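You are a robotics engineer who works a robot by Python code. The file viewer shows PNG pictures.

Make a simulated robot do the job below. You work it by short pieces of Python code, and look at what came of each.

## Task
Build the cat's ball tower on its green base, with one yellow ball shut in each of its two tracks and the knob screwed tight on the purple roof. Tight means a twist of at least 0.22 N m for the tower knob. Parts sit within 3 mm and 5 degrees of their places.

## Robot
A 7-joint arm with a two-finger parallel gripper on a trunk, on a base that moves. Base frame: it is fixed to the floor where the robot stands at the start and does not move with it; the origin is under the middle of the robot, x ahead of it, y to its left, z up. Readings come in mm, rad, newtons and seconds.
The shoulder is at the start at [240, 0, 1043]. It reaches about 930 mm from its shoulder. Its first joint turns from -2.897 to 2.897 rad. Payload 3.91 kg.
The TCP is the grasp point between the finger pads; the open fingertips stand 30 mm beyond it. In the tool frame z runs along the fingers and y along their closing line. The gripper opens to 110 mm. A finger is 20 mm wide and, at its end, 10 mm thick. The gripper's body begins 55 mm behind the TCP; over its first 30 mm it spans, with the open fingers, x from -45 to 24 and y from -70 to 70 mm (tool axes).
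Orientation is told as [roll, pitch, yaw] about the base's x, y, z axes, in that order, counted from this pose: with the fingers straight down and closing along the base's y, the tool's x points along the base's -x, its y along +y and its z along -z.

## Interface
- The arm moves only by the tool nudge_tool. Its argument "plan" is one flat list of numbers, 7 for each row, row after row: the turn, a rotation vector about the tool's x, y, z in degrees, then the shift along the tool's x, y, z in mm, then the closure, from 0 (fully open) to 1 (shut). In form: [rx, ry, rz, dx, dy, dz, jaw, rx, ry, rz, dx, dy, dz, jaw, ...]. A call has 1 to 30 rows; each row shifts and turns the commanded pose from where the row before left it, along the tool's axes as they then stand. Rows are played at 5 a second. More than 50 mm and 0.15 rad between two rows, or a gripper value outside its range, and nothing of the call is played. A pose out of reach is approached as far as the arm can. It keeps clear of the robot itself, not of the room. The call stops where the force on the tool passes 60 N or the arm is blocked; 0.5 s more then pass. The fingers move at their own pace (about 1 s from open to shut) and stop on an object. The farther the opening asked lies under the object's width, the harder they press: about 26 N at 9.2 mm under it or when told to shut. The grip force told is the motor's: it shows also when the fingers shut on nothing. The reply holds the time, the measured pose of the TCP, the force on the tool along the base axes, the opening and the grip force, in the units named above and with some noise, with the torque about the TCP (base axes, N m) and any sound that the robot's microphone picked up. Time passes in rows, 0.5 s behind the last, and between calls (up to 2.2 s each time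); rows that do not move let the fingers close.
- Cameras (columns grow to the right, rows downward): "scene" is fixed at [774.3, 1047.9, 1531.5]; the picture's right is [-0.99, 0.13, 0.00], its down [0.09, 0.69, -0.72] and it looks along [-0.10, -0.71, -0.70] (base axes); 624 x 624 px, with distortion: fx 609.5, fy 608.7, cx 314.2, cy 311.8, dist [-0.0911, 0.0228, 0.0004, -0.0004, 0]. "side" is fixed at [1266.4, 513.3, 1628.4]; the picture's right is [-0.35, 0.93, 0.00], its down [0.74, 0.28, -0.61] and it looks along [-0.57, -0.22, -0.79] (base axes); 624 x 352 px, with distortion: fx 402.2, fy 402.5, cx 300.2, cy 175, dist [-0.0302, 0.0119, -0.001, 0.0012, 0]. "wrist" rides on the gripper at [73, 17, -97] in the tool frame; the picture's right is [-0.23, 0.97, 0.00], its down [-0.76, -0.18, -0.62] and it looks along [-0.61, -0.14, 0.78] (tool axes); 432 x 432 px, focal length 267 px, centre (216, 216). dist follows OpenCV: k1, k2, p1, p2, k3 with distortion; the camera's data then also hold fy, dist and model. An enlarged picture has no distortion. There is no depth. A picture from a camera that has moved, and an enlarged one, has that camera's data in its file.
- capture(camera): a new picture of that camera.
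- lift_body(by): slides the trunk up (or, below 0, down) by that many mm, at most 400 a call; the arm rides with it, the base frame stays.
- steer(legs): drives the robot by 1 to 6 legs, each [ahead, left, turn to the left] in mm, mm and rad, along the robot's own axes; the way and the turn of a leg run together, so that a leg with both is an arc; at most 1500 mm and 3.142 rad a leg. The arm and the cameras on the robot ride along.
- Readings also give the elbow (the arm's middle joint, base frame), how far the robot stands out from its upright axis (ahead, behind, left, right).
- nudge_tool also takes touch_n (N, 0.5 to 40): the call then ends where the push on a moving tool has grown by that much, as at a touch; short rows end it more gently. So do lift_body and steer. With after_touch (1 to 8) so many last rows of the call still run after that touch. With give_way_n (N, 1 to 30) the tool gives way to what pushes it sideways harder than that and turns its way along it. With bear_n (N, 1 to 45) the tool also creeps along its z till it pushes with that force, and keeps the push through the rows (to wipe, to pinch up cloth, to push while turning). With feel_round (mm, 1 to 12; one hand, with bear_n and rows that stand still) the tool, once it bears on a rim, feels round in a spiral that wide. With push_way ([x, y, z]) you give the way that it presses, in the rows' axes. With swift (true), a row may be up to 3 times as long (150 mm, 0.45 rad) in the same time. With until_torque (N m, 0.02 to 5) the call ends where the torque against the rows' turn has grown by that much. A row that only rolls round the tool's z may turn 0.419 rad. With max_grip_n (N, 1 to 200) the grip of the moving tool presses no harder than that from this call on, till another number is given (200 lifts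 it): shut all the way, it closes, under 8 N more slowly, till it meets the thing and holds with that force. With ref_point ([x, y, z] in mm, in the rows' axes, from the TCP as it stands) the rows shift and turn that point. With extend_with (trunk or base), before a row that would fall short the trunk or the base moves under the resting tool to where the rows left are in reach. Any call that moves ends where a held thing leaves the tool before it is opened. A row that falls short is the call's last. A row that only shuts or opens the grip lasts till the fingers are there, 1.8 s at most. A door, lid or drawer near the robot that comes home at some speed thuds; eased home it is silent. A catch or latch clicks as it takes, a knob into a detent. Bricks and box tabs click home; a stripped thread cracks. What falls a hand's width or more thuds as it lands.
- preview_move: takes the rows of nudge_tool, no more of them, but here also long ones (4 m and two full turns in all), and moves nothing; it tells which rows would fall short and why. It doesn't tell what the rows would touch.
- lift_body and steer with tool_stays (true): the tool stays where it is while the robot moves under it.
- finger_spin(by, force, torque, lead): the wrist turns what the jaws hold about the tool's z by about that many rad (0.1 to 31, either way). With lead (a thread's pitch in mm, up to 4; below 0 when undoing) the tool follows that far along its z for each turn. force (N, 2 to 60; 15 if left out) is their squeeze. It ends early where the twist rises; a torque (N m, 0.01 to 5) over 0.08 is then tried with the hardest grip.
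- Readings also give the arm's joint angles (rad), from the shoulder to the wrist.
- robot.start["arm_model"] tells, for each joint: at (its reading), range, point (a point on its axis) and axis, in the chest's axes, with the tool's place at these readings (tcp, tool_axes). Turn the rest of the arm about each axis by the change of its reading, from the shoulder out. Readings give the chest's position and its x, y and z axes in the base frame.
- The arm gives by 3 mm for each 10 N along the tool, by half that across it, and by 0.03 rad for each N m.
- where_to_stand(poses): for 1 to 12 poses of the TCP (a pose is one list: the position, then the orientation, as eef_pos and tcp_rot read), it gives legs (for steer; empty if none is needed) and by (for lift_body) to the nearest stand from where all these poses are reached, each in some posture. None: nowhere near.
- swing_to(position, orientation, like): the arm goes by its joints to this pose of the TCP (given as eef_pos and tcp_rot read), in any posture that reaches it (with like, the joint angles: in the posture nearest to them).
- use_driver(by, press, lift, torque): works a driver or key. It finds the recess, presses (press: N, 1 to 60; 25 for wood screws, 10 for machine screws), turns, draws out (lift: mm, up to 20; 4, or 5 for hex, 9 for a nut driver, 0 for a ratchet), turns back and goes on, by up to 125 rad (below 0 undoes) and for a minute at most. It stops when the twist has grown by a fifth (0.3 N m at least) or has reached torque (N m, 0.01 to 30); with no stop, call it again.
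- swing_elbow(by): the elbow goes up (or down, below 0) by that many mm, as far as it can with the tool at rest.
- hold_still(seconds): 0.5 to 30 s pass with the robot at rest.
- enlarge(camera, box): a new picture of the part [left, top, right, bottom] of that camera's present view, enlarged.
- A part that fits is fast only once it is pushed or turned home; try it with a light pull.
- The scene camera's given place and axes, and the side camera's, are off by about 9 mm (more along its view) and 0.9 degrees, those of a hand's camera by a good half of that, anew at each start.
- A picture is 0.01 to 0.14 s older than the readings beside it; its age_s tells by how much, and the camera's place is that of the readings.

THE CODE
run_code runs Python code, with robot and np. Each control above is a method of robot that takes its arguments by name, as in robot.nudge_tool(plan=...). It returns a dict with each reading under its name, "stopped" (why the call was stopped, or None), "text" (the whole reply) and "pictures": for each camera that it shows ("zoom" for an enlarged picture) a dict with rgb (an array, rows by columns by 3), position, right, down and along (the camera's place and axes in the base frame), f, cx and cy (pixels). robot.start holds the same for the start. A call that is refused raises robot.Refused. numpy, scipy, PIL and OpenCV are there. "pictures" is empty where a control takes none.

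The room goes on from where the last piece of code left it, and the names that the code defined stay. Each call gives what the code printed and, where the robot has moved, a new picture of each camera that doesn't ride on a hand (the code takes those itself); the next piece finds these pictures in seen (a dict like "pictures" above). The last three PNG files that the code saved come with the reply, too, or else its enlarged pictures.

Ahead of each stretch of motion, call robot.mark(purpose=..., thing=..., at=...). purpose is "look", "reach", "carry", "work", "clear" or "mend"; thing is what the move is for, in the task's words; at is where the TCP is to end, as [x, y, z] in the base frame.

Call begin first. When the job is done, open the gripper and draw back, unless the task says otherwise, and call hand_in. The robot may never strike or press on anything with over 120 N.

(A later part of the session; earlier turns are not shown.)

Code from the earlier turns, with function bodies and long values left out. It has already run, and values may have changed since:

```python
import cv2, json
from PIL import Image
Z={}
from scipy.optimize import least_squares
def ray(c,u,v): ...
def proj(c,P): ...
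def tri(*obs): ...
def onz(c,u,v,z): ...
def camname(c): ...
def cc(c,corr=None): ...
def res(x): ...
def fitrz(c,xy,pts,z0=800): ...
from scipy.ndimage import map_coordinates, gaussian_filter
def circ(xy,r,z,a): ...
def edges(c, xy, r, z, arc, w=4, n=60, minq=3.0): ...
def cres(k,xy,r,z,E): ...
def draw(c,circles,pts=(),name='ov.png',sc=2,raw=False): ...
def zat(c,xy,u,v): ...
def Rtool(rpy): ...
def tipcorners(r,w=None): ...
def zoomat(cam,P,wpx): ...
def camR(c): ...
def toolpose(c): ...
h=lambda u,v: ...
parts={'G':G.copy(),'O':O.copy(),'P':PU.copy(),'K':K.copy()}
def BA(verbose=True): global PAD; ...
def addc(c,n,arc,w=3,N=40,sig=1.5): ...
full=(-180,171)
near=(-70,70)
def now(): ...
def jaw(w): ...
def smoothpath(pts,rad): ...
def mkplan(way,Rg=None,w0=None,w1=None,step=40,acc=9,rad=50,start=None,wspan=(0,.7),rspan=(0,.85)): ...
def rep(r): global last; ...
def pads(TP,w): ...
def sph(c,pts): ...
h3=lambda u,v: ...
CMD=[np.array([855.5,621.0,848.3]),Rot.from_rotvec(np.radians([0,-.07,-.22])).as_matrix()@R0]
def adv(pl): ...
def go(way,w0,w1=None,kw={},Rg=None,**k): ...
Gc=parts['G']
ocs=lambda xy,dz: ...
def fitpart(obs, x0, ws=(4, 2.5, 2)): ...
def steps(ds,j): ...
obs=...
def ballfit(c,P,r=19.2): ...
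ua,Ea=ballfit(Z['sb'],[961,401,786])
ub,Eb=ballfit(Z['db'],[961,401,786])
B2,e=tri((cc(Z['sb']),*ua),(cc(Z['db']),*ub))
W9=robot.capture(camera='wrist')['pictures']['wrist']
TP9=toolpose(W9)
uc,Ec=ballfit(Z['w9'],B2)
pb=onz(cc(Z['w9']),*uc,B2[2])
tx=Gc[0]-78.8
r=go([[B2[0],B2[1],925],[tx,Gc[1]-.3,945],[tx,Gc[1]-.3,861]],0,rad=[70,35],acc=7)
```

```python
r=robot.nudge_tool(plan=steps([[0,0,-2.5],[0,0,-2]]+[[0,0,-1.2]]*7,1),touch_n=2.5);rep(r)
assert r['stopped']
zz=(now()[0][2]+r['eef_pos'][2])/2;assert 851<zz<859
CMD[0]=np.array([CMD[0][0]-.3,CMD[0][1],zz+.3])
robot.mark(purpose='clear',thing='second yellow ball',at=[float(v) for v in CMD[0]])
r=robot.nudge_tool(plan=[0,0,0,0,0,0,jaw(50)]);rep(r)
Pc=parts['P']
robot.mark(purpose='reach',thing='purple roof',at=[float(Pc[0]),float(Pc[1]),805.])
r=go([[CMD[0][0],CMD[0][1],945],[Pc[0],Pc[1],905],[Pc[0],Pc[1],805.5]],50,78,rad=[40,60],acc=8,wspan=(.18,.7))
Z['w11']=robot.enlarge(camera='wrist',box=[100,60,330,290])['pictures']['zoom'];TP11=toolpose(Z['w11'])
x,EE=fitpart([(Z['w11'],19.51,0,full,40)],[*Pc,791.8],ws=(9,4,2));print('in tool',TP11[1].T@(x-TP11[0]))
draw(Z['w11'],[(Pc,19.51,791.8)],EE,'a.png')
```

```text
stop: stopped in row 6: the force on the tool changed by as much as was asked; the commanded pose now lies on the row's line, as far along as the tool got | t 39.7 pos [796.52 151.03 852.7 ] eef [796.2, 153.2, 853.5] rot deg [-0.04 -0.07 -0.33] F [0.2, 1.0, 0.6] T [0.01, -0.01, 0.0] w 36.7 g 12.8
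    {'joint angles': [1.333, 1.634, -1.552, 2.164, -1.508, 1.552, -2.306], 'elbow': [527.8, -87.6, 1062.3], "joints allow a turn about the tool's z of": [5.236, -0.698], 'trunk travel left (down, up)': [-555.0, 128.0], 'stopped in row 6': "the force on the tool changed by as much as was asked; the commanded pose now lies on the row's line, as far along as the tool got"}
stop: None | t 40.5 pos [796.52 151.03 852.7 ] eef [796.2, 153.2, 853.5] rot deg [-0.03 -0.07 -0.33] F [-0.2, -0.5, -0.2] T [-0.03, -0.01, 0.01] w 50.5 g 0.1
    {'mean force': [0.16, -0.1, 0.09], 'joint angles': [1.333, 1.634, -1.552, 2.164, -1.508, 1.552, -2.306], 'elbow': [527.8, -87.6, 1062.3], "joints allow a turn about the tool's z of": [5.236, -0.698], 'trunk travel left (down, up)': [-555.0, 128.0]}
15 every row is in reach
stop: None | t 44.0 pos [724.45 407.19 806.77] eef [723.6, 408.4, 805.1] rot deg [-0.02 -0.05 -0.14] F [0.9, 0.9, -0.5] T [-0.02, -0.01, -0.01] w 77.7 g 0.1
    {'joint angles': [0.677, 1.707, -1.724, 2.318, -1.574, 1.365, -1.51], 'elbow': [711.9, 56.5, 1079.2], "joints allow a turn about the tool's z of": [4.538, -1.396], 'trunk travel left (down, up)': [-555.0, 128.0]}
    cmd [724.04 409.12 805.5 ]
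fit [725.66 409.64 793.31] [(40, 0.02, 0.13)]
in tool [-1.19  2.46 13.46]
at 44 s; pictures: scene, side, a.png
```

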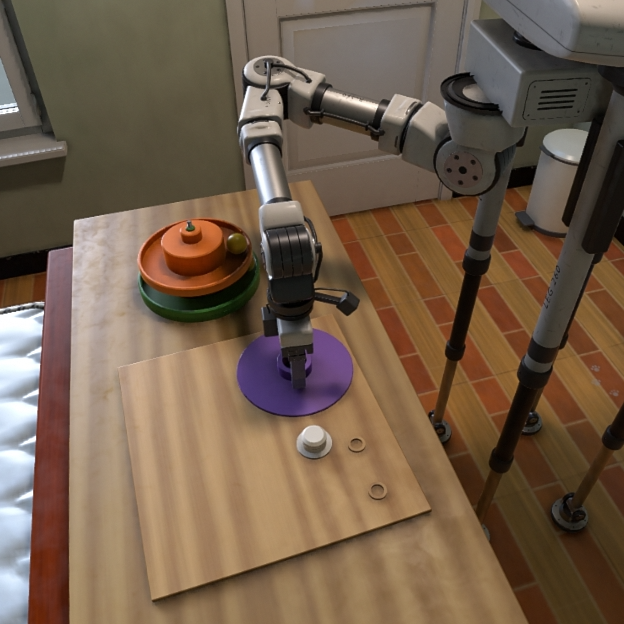

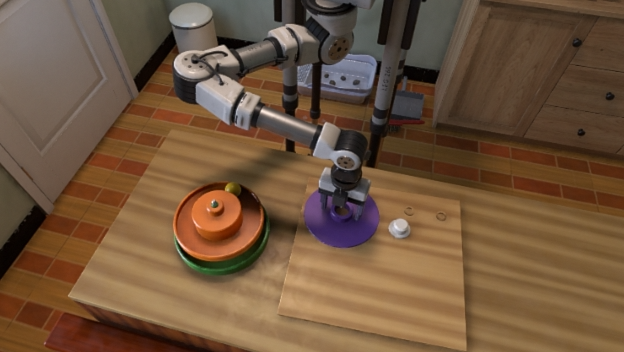

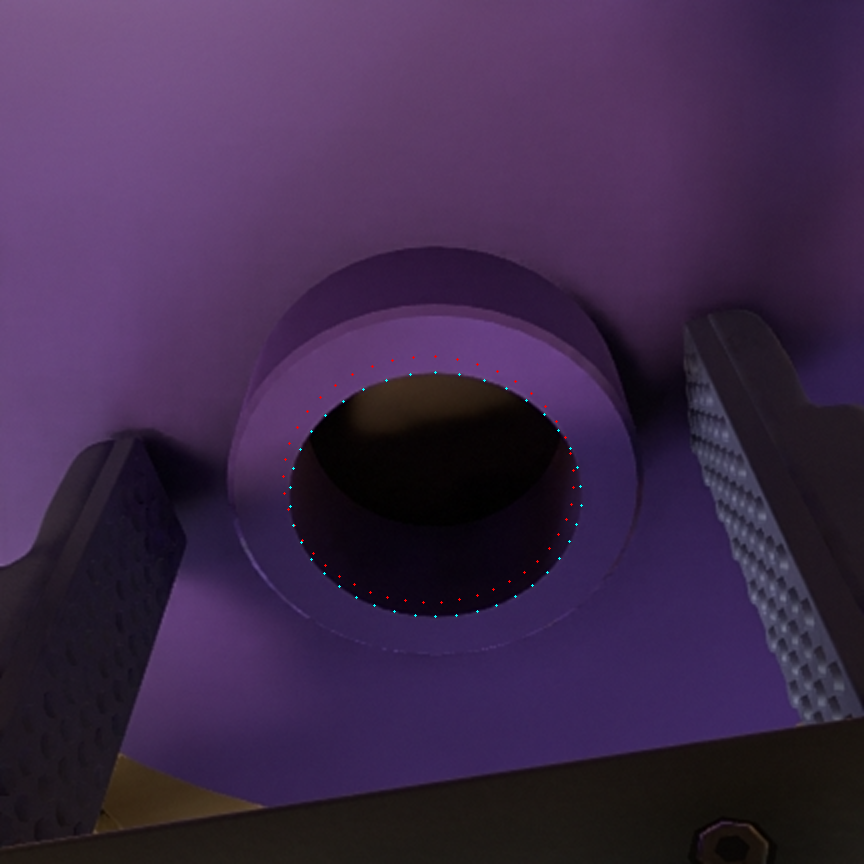

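```python
pl=[0,0,0,-1.2,2.4,.5,jaw(70), 0,0,0,0,0,0,1]
r=robot.nudge_tool(plan=pl,max_grip_n=200);adv(pl);rep(r)
assert 51<r['gripper_width']<58
Z['w12']=robot.enlarge(camera='wrist',box=[100,60,330,290])['pictures']['zoom'];TP12=toolpose(Z['w12'])
x,EE=fitpart([(Z['w12'],19.51,0,full,40)],TP12[0]+[0,0,-13],ws=(9,4,2));print('in tool',TP12[1].T@(x-TP12[0]))
robot.mark(purpose='carry',thing='purple roof',at=[float(Gc[0]),float(Gc[1]),899.5])
r=go([[CMD[0][0],CMD[0][1],960],[Gc[0],Gc[1]+.3,968],[Gc[0],Gc[1]+.3,927]],0,rad=[80,25],acc=7,step=36)
Z['s13']=zoomat('scene',[*Gc,895],130);Z['d13']=zoomat('side',[*Gc,900],160)
Z['w13']=robot.enlarge(camera='wrist',box=[100,60,330,290])['pictures']['zoom']
pcs=lambda x:[(x[:2],94.7,x[2]-20.95),(x[:2],19.51,x[2])]
obs=[(Z['s13'],94.7,-20.95,(100,155),20),(Z['s13'],94.7,-20.95,(205,260),20),(Z['s13'],94.7,-20.95,near,30),(Z['d13'],94.7,-20.95,(95,135),16),(Z['d13'],94.7,-20.95,(225,265),16),(Z['d13'],19.51,0,(-90,20),12)]
x,EE=fitpart(obs,[*Gc,914],ws=(6,3,2));print('offset',x[:2]-Gc)
draw(Z['s13'],pcs(x),EE[:3],'a.png');draw(Z['d13'],pcs(x),EE[3:],'b.png');draw(Z['w13'],[],[],'c.png')
```

```text
stop: None | t 45.6 pos [724.94 411.09 805.92] eef [725.6, 413.0, 805.0] rot deg [ 0.12 -0.04 -0.09] F [0.6, -0.6, 0.8] T [0.04, 0.1, -0.03] w 54.5 g 25.3
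    {'joint angles': [0.667, 1.707, -1.724, 2.307, -1.573, 1.367, -1.508], 'elbow': [712.9, 56.8, 1083.3], "joints allow a turn about the tool's z of": [4.538, -1.396], 'trunk travel left (down, up)': [-555.0, 128.0]}
fit [724.32 411.05 792.53] [(38, 0.01, 0.11)]
in tool [ 0.63 -0.07 13.39]
17 every row is in reach
stop: None | t 49.4 pos [875.65 151.88 926.14] eef [875.3, 153.6, 925.0] rot deg [ 0.02 -0.04 -0.05] F [0.4, 0.3, -1.1] T [-0.01, 0.0, -0.01] w 54.5 g 25.8
    {'joint angles': [1.152, 1.689, -1.422, 1.869, -1.414, 1.676, -2.407], 'elbow': [585.0, -60.8, 1088.8], "joints allow a turn about the tool's z of": [5.585, -0.524], 'trunk travel left (down, up)': [-555.0, 128.0]}
    cmd [874.97 152.76 927.  ]
fit [874.2  150.48 912.23] [(20, 0.36, 0.37), (20, -0.13, 0.41), (28, 0.22, 1.0), (16, -0.26, 0.51), (16, -0.1, 0.14), (12, -0.35, 0.52)]
offset [-0.78 -1.97]
at 49 s; pictures: scene, side, a.png, b.png, c.png
```

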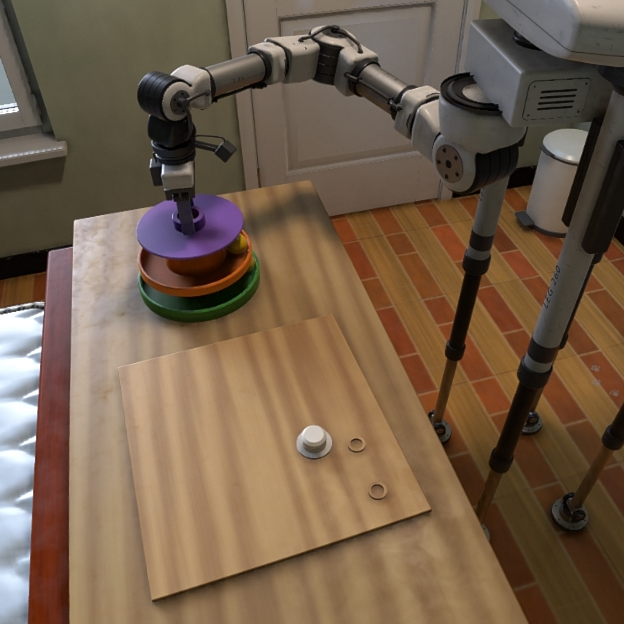

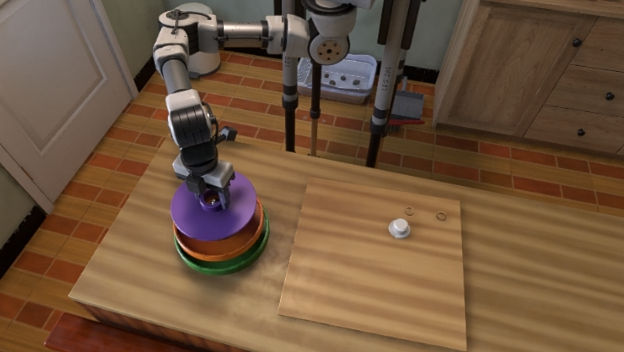

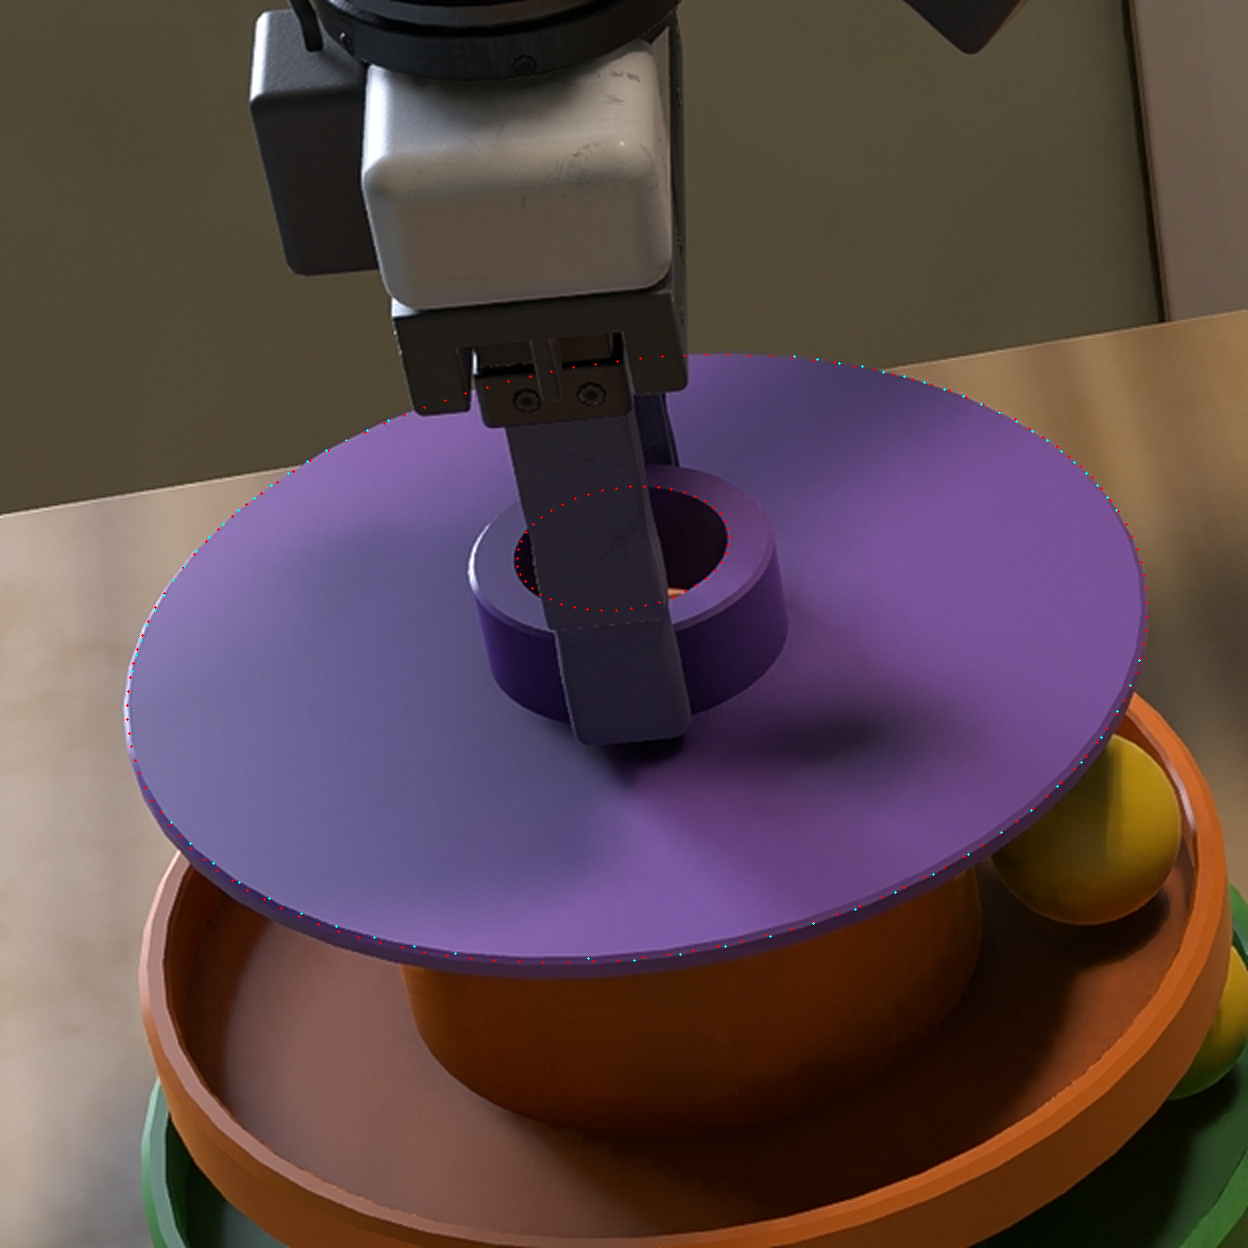

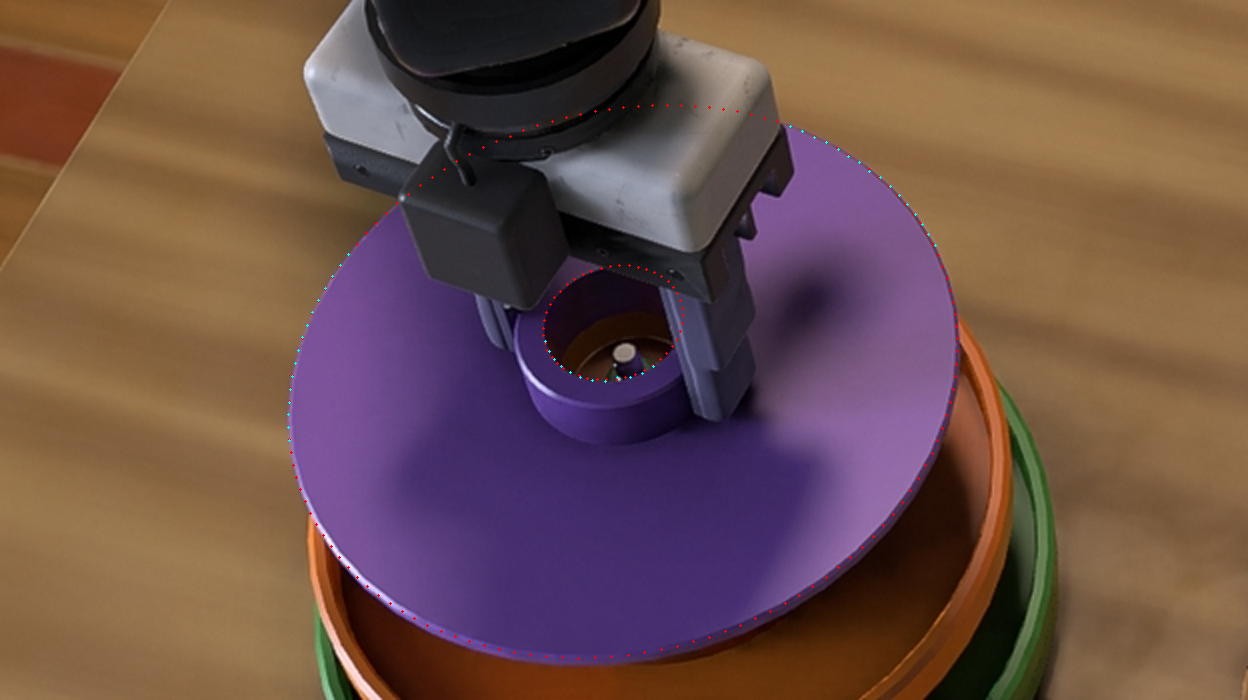

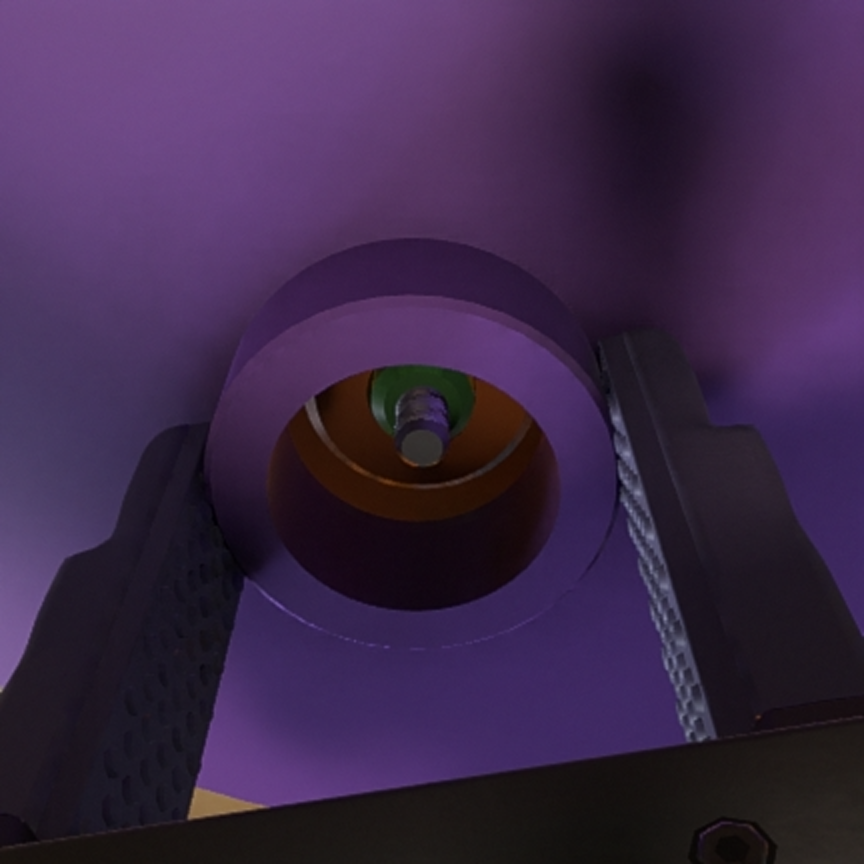

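```python
TP13=toolpose(Z['w13']);ps=onz(cc(Z['w13']),*h(420,447),TP13[0][2]-27.2);pt=TP13[1].T@(ps-TP13[0]);print('stud in tool',pt)
dw=np.array([-(pt[0]-.63),pt[1]+.07]);print(dw)
d=(dw+np.array([.6,1.6]))/2;print(d);assert np.abs(dw-[.6,1.6]).max()<1.5
pl=steps([[d[0]*.8,d[1]*.8,-2],[d[0]*.2,d[1]*.2,-3]]+[[0,0,-4]]*4+[[0,0,-1.5]]*7,1)
r=robot.nudge_tool(plan=pl,touch_n=6);rep(r)
CMD[0]=CMD[0]+[d[0],d[1],0]
Z['s14']=zoomat('scene',[*Gc,865],130);Z['d14']=zoomat('side',[*Gc,875],160)
Z['w14']=robot.enlarge(camera='wrist',box=[100,60,330,290])['pictures']['zoom']
obs=[(Z['s14'],94.7,-20.95,(100,155),20),(Z['s14'],94.7,-20.95,(205,260),20),(Z['s14'],94.7,-20.95,near,30),(Z['d14'],94.7,-20.95,(95,135),16),(Z['d14'],94.7,-20.95,(225,265),16),(Z['d14'],19.51,0,(-90,20),12)]
x,EE=fitpart(obs,[*Gc,886],ws=(6,3,2));print('offset',x[:2]-Gc)
draw(Z['s14'],[],[],'a.png',sc=1);draw(Z['d14'],[],[],'b.png',sc=1);draw(Z['w14'],[],[],'c.png')
```

```text
stud in tool [ 0.21  0.59 27.2 ]
[0.42 0.66]
[0.51 1.13]
stop: stopped in row 13: the force on the tool changed by as much as was asked; the commanded pose now lies on the row's line, as far along as the tool got | t 52.6 pos [875.78 152.48 899.44] eef [876.2, 154.4, 898.6] rot deg [ 0.09 -0.05 -0.05] F [0.0, 0.4, 0.4] T [0.03, -0.06, 0.01] w 54.5 g 26.1
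    {'joint angles': [1.152, 1.658, -1.468, 1.883, -1.456, 1.641, -2.4], 'elbow': [587.6, -60.0, 1075.3], "joints allow a turn about the tool's z of": [5.411, -0.524], 'trunk travel left (down, up)': [-555.0, 127.0], 'stopped in row 13': "the force on the tool changed by as much as was asked; the commanded pose now lies on the row's line, as far along as the tool got"}
fit [874.69 152.17 885.35] [(20, 0.47, 0.3), (20, -0.25, 0.39), (29, 0.15, 1.06), (16, -0.45, 0.48), (16, -0.16, 0.23), (12, -0.35, 0.38)]
offset [-0.28 -0.29]
at 53 s; pictures: scene, side, a.png, b.png, c.png
```

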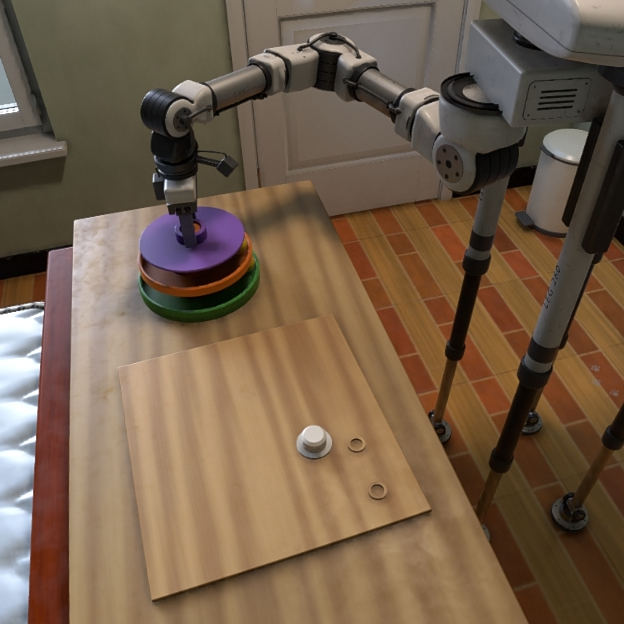

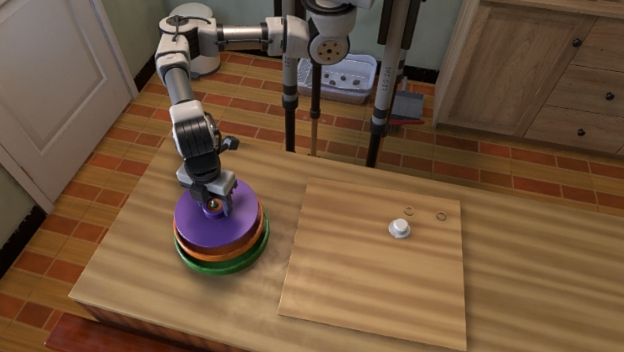

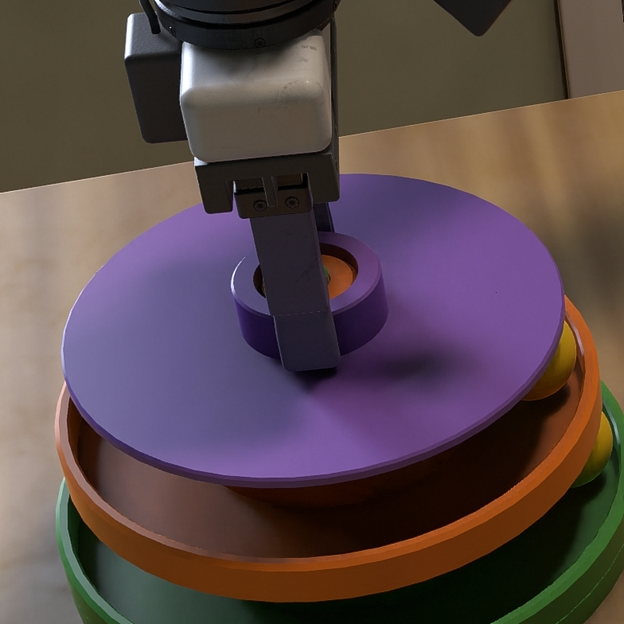

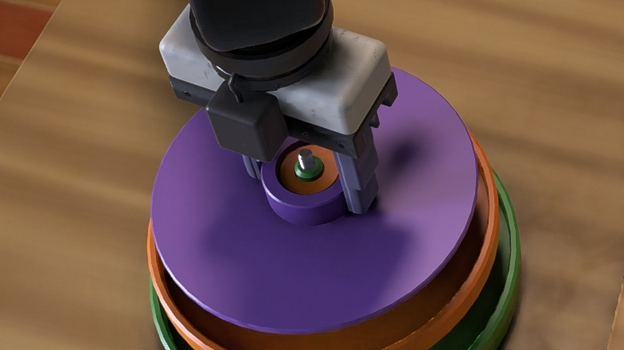

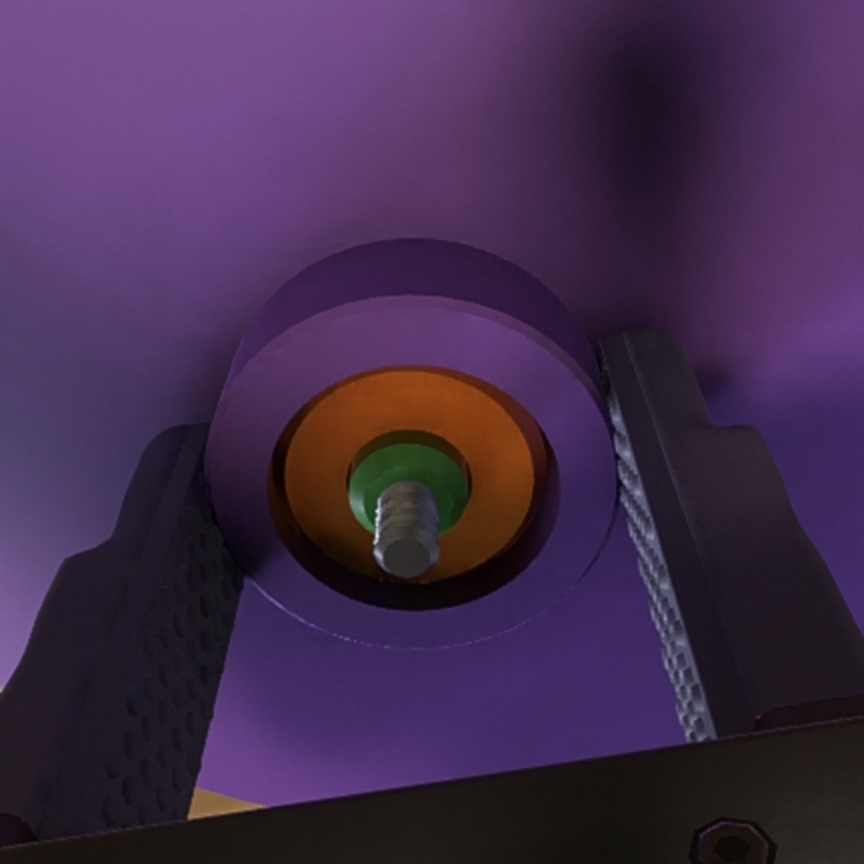

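```python
TP14=toolpose(Z['w14']);ps=onz(cc(Z['w14']),*h(406,558),TP14[0][2]-0.3);print('stud in tool',TP14[1].T@(ps-TP14[0]))
CMD[0]=np.array([CMD[0][0],CMD[0][1],899.0]);CT=CMD[0].copy()
robot.mark(purpose='clear',thing='purple roof',at=[float(v) for v in CMD[0]])
r=robot.nudge_tool(plan=[0,0,0,0,0,0,jaw(72)]);rep(r)
Kc=parts['K']
robot.mark(purpose='reach',thing='knob',at=[float(Kc[0]),float(Kc[1]),805.5])
r=go([[CMD[0][0],CMD[0][1],968],[Kc[0]+1,Kc[1]+2.2,915],[Kc[0]+1,Kc[1]+2.2,807]],72,58,rad=[35,70],acc=8,wspan=(.2,.7))
Z['w15']=robot.enlarge(camera='wrist',box=[130,110,300,280])['pictures']['zoom'];TP15=toolpose(Z['w15'])
x,EE=fitpart([(Z['w15'],14.06,0,(-110,110),40)],[*Kc,794.3],ws=(9,4,2));print('in tool',TP15[1].T@(x-TP15[0]))
draw(Z['w15'],[(x[:2],14.06,x[2]),(x[:2],25.9,x[2]-22.6)],EE,'a.png')
im=cv2.resize(Z['spost']['rgb'][65:185,215:335],None,fx=6,fy=6,interpolation=cv2.INTER_CUBIC);Image.fromarray(im).save('b.png')
zs=np.arange(887,897.5,.05);k=cc(Z['spost']);a0=np.arctan2(k['position'][1]-Gc[1],k['position'][0]-Gc[0])
for da in(-.9,-.5,0,.5,.9):
    q=proj(k,np.stack([np.full_like(zs,Gc[0]+3.8*np.cos(a0+da)),np.full_like(zs,Gc[1]+3.8*np.sin(a0+da)),zs],1))
    g=map_coordinates(Z['spost']['rgb'].astype(float).mean(2),[q[:,1],q[:,0]],order=3);g-=gaussian_filter(g,25)
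    per=np.arange(.8,3.2,.02);F=np.array([(g*np.exp(-2j*np.pi*(zs-892)/p)).sum() for p in per]);i=np.abs(F).argmax();print(da,per[i],abs(F[i]),np.angle(F[i]))
```

```text
stud in tool [ 0.62 -0.83  0.3 ]
stop: None | t 53.4 pos [875.78 152.5  899.44] eef [876.2, 154.4, 898.6] rot deg [ 0.09 -0.05 -0.04] F [-0.2, 0.8, -0.2] T [0.04, 0.01, 0.01] w 71.5 g 0.0
    {'mean force': [-0.15, -0.29, -0.01], 'joint angles': [1.152, 1.658, -1.468, 1.883, -1.456, 1.641, -2.4], 'elbow': [587.6, -60.0, 1075.3], "joints allow a turn about the tool's z of": [5.411, -0.524], 'trunk travel left (down, up)': [-555.0, 127.0]}
19 every row is in reach
stop: None | t 57.6 pos [715.59 557.93 808.67] eef [715.1, 559.5, 807.0] rot deg [ 0.04 -0.14 -0.19] F [-0.8, 0.1, -0.3] T [0.0, -0.02, 0.0] w 57.7 g 0.1
    {'joint angles': [0.22, 1.7, -1.724, 2.046, -1.527, 1.377, -1.323], 'elbow': [766.8, 205.4, 1079.7], "joints allow a turn about the tool's z of": [4.363, -1.571], 'trunk travel left (down, up)': [-555.0, 127.0]}
    cmd [715.39 558.34 807.  ]
fit [715.82 556.88 793.83] [(37, -0.01, 0.34)]
in tool [-0.2  -1.06 14.84]
-0.9 1.2600000000000005 411.14388260689765 0.2845473458068819
-0.5 1.2400000000000004 372.8408536924558 3.0299999553469705
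0 1.2600000000000005 489.8085270400824 2.679816362781447
0.5 1.2600000000000005 1277.8510323555254 3.102532083993399
0.9 1.2400000000000004 257.8965519932217 2.9528532232983116
at 58 s; pictures: scene, side, a.png, b.png
```

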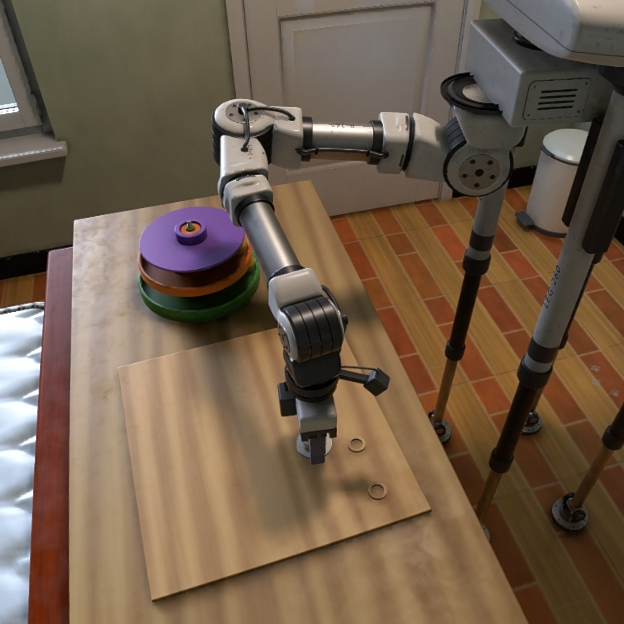

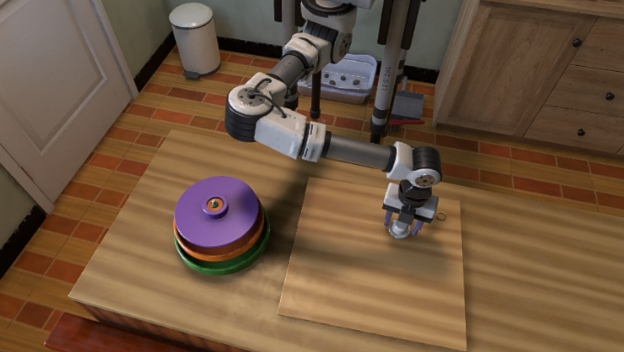

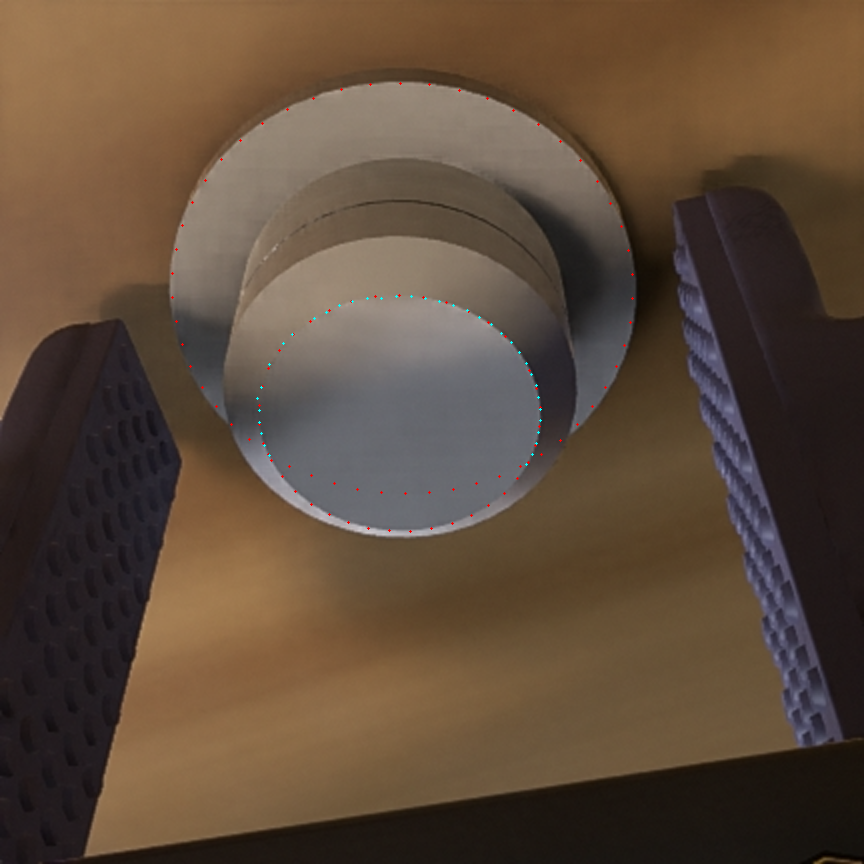

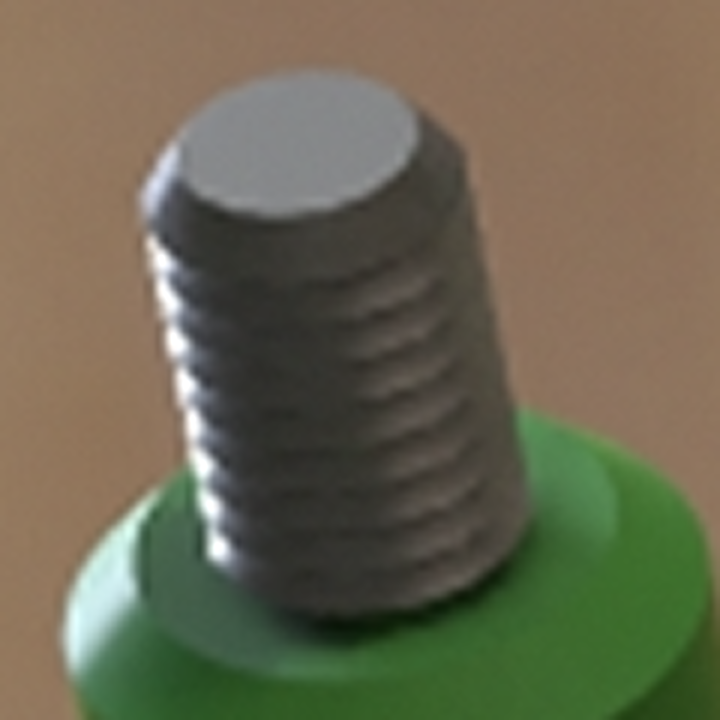

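```python
pl=[0,0,0,-.1,-1.05,2.8,jaw(50), 0,0,0,0,0,0,1]
r=robot.nudge_tool(plan=pl,max_grip_n=200);adv(pl);rep(r)
assert 32<r['gripper_width']<38
Z['w16']=robot.enlarge(camera='wrist',box=[130,110,300,280])['pictures']['zoom'];TP16=toolpose(Z['w16'])
kobs=lambda c:[(c,14.06,0,(-110,110),40),(c,25.9,-22.6,(-50,50),20)]
x,EE=fitpart(kobs(Z['w16']),TP16[0]+[0,0,-12],ws=(6,3,2));kt=TP16[1].T@(x-TP16[0]);print('in tool',kt)
tx,ty=CT[0]-.62+kt[0],CT[1]-.6
robot.mark(purpose='carry',thing='knob',at=[float(Gc[0]),float(Gc[1]),935.])
r=go([[CMD[0][0],CMD[0][1],915],[tx-50,ty+125,972],[tx,ty,972],[tx,ty,943.5]],0,rad=[70,60,22],acc=7,step=38)
Z['s17']=zoomat('scene',[*Gc,910],60);Z['d17']=zoomat('side',[*Gc,912],70)
Z['w17']=robot.enlarge(camera='wrist',box=[130,90,300,260])['pictures']['zoom']
kcs=lambda x:[(x[:2],14.06,x[2]),(x[:2],25.9,x[2]-22.6),(x[:2],18,x[2]-22.6)]
x=np.array([*Gc,930.5])
draw(Z['s17'],kcs(x),[],'a.png');draw(Z['d17'],kcs(x),[],'b.png');draw(Z['w17'],[],[],'c.png')
```

```text
stop: None | t 58.5 pos [715.51 556.44 805.21] eef [715.5, 557.4, 805.2] rot deg [ 0.03 -0.17 -0.24] F [0.4, 0.7, -0.3] T [-0.03, 0.02, -0.02] w 34.8 g 25.9
    {'joint angles': [0.223, 1.696, -1.73, 2.049, -1.534, 1.374, -1.323], 'elbow': [762.2, 205.7, 1079.2], "joints allow a turn about the tool's z of": [4.363, -1.571], 'trunk travel left (down, up)': [-555.0, 127.0]}
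fit [715.18 556.34 793.67] [(38, 0.23, 0.12), (20, -0.17, 0.18)]
in tool [ 0.37 -0.11 11.54]
19 every row is in reach
stop: None | t 62.7 pos [875.69 153.03 942.35] eef [875.6, 156.2, 942.5] rot deg [ 0.06 -0.21 -0.21] F [-0.2, -0.1, -0.2] T [-0.03, 0.02, -0.04] w 34.8 g 26.8
    {'joint angles': [1.143, 1.693, -1.382, 1.855, -1.401, 1.712, -2.4], 'elbow': [588.5, -58.7, 1090.1], "joints allow a turn about the tool's z of": [5.585, -0.524], 'trunk travel left (down, up)': [-555.0, 127.0]}
    cmd [875.23 153.29 943.5 ]
at 63 s; pictures: scene, side, a.png, b.png, c.png
```

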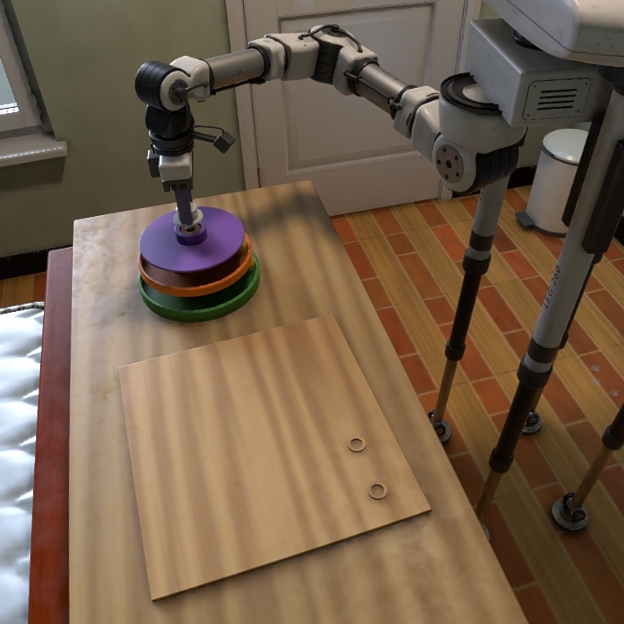

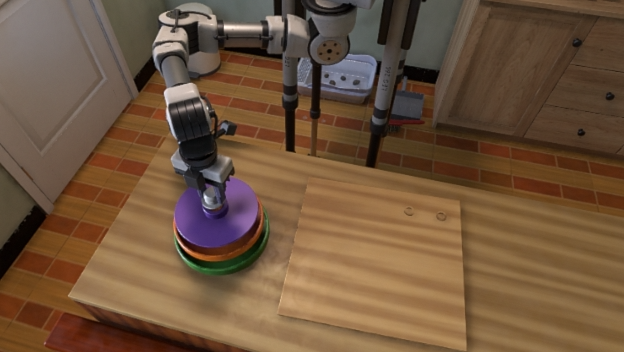

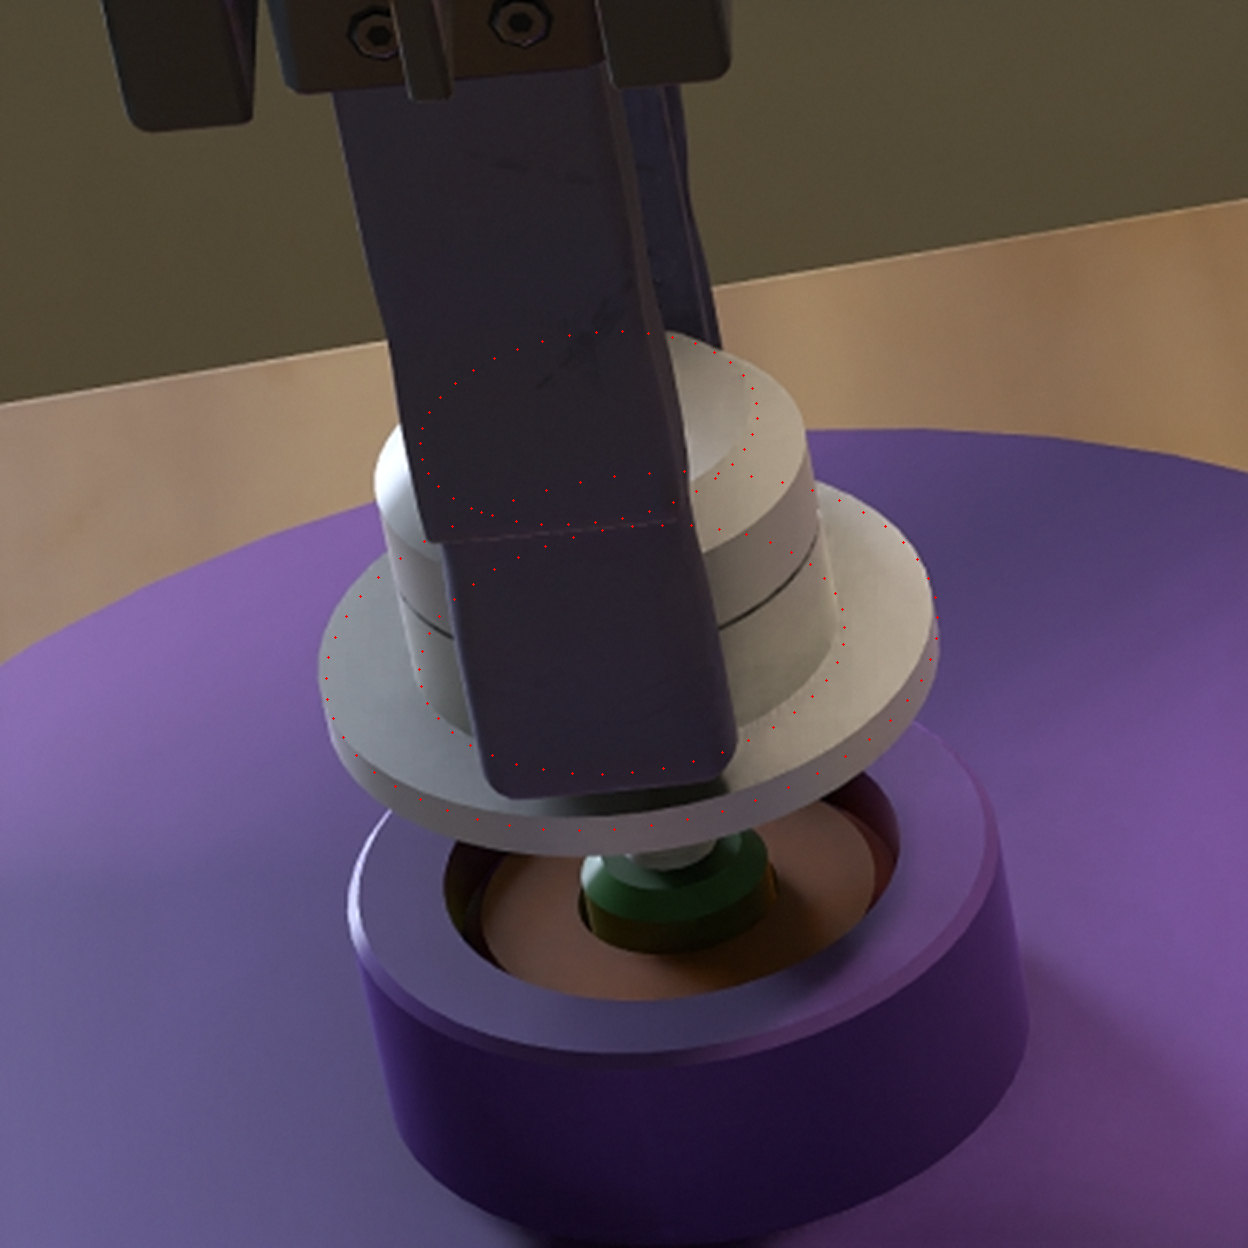

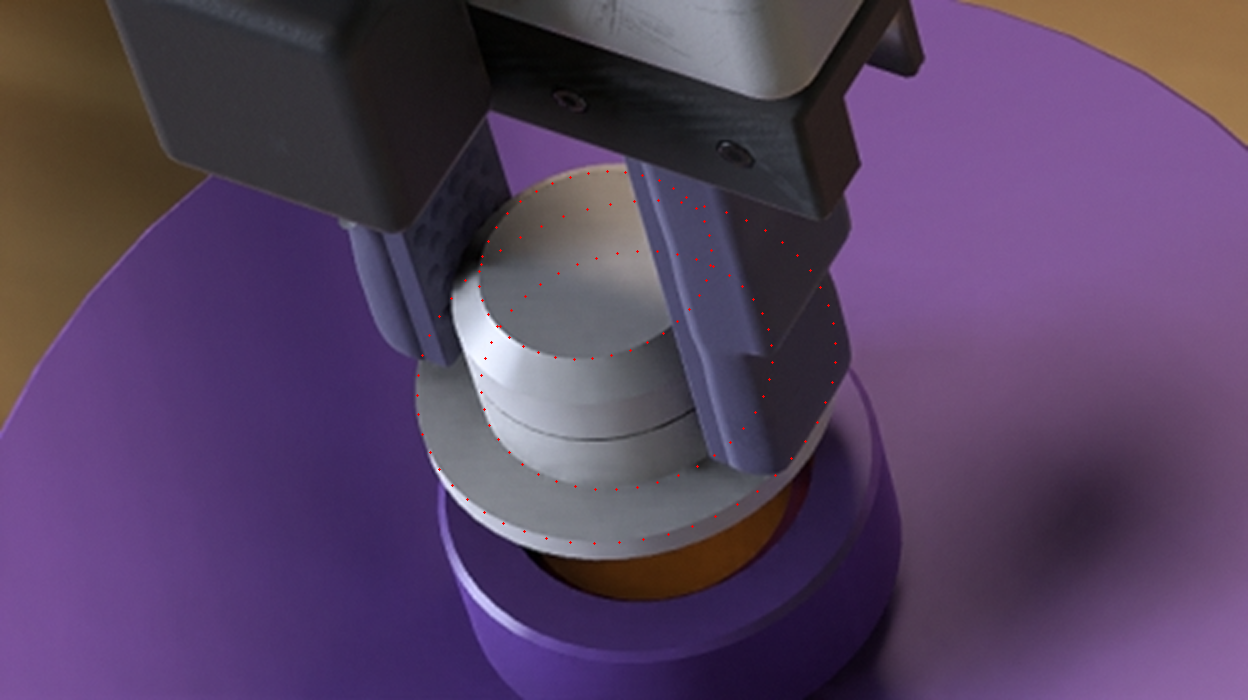

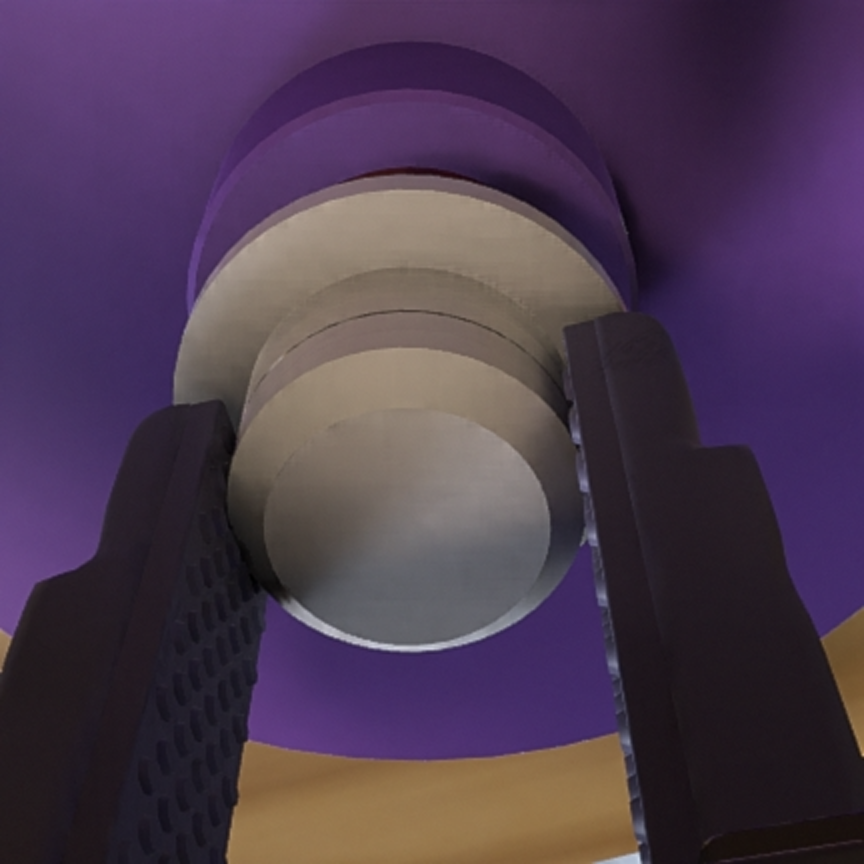

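```python
obs=[(Z['s17'],25.9,-22.6,(-65,-25),10),(Z['s17'],25.9,-22.6,(20,70),12),(Z['s17'],25.9,-22.6,(100,130),10),(Z['s17'],25.9,-22.6,(-125,-100),10),(Z['d17'],14.06,0,(-80,15),20),(Z['d17'],25.9,-22.6,(-65,30),20)]
xK,EE=fitpart(obs,[Gc[0]+.5,Gc[1],931.4],ws=(4,3,2));print('offset',xK[:2]-Gc)
# has the post stayed where it was?
Z['spost2']=robot.enlarge(camera='scene',box=[167,214,219,266])['pictures']['zoom']
Image.fromarray(cv2.resize(np.hstack([Z['spost']['rgb'][100:240,200:360],Z['spost2']['rgb'][100:240,200:360]]),None,fx=4,fy=4,interpolation=cv2.INTER_CUBIC)).save('a.png')
for kk in('spost','spost2'):
    E=edges(Z[kk],Gc,8,884.5,(-55,55),w=5,n=12,minq=1);print(np.round(cres(cc(Z[kk]),Gc,8,884.5,E),1))
d=Gc-xK[:2];assert np.abs(d).max()<1.5
pl=steps([[d[0],d[1],-2.5]]+[[0,0,-1.5]]*13,1)
r=robot.nudge_tool(plan=pl,touch_n=4);rep(r)
Z['s18']=zoomat('scene',[*Gc,910],60);Z['d18']=zoomat('side',[*Gc,912],70)
draw(Z['s18'],[],[],'b.png');draw(Z['d18'],[],[],'c.png')
```

```text
fit [875.41 152.57 931.89] [(10, 0.18, 0.11), (12, 0.16, 0.3), (10, -0.98, 0.09), (10, 0.03, 0.09), (20, -1.03, 0.6), (20, -0.4, 0.36)]
offset [0.44 0.11]
[1.2 1.2 1.4 1.3 1.4 1.9 1.9 1.8 1.8 1.8 1.7 1.7]
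[1.2 0.9 1.4 1.8 2.  2.1 2.  2.  1.9 1.8 1.8 1.7]
stop: stopped in row 11: the force on the tool changed by as much as was asked; the commanded pose now lies on the row's line, as far along as the tool got | t 65.4 pos [875.54 152.81 929.22] eef [875.2, 154.1, 928.2] rot deg [-0.08 -0.23 -0.19] F [1.5, -1.4, 0.5] T [-0.08, 0.03, 0.03] w 34.8 g 26.4
    {'joint angles': [1.148, 1.674, -1.407, 1.869, -1.426, 1.693, -2.398], 'elbow': [589.5, -59.9, 1084.7], "joints allow a turn about the tool's z of": [5.585, -0.524], 'trunk travel left (down, up)': [-555.0, 128.0], 'stopped in row 11': "the force on the tool changed by as much as was asked; the commanded pose now lies on the row's line, as far along as the tool got"}
at 65 s; pictures: scene, side, a.png, b.png, c.png
```

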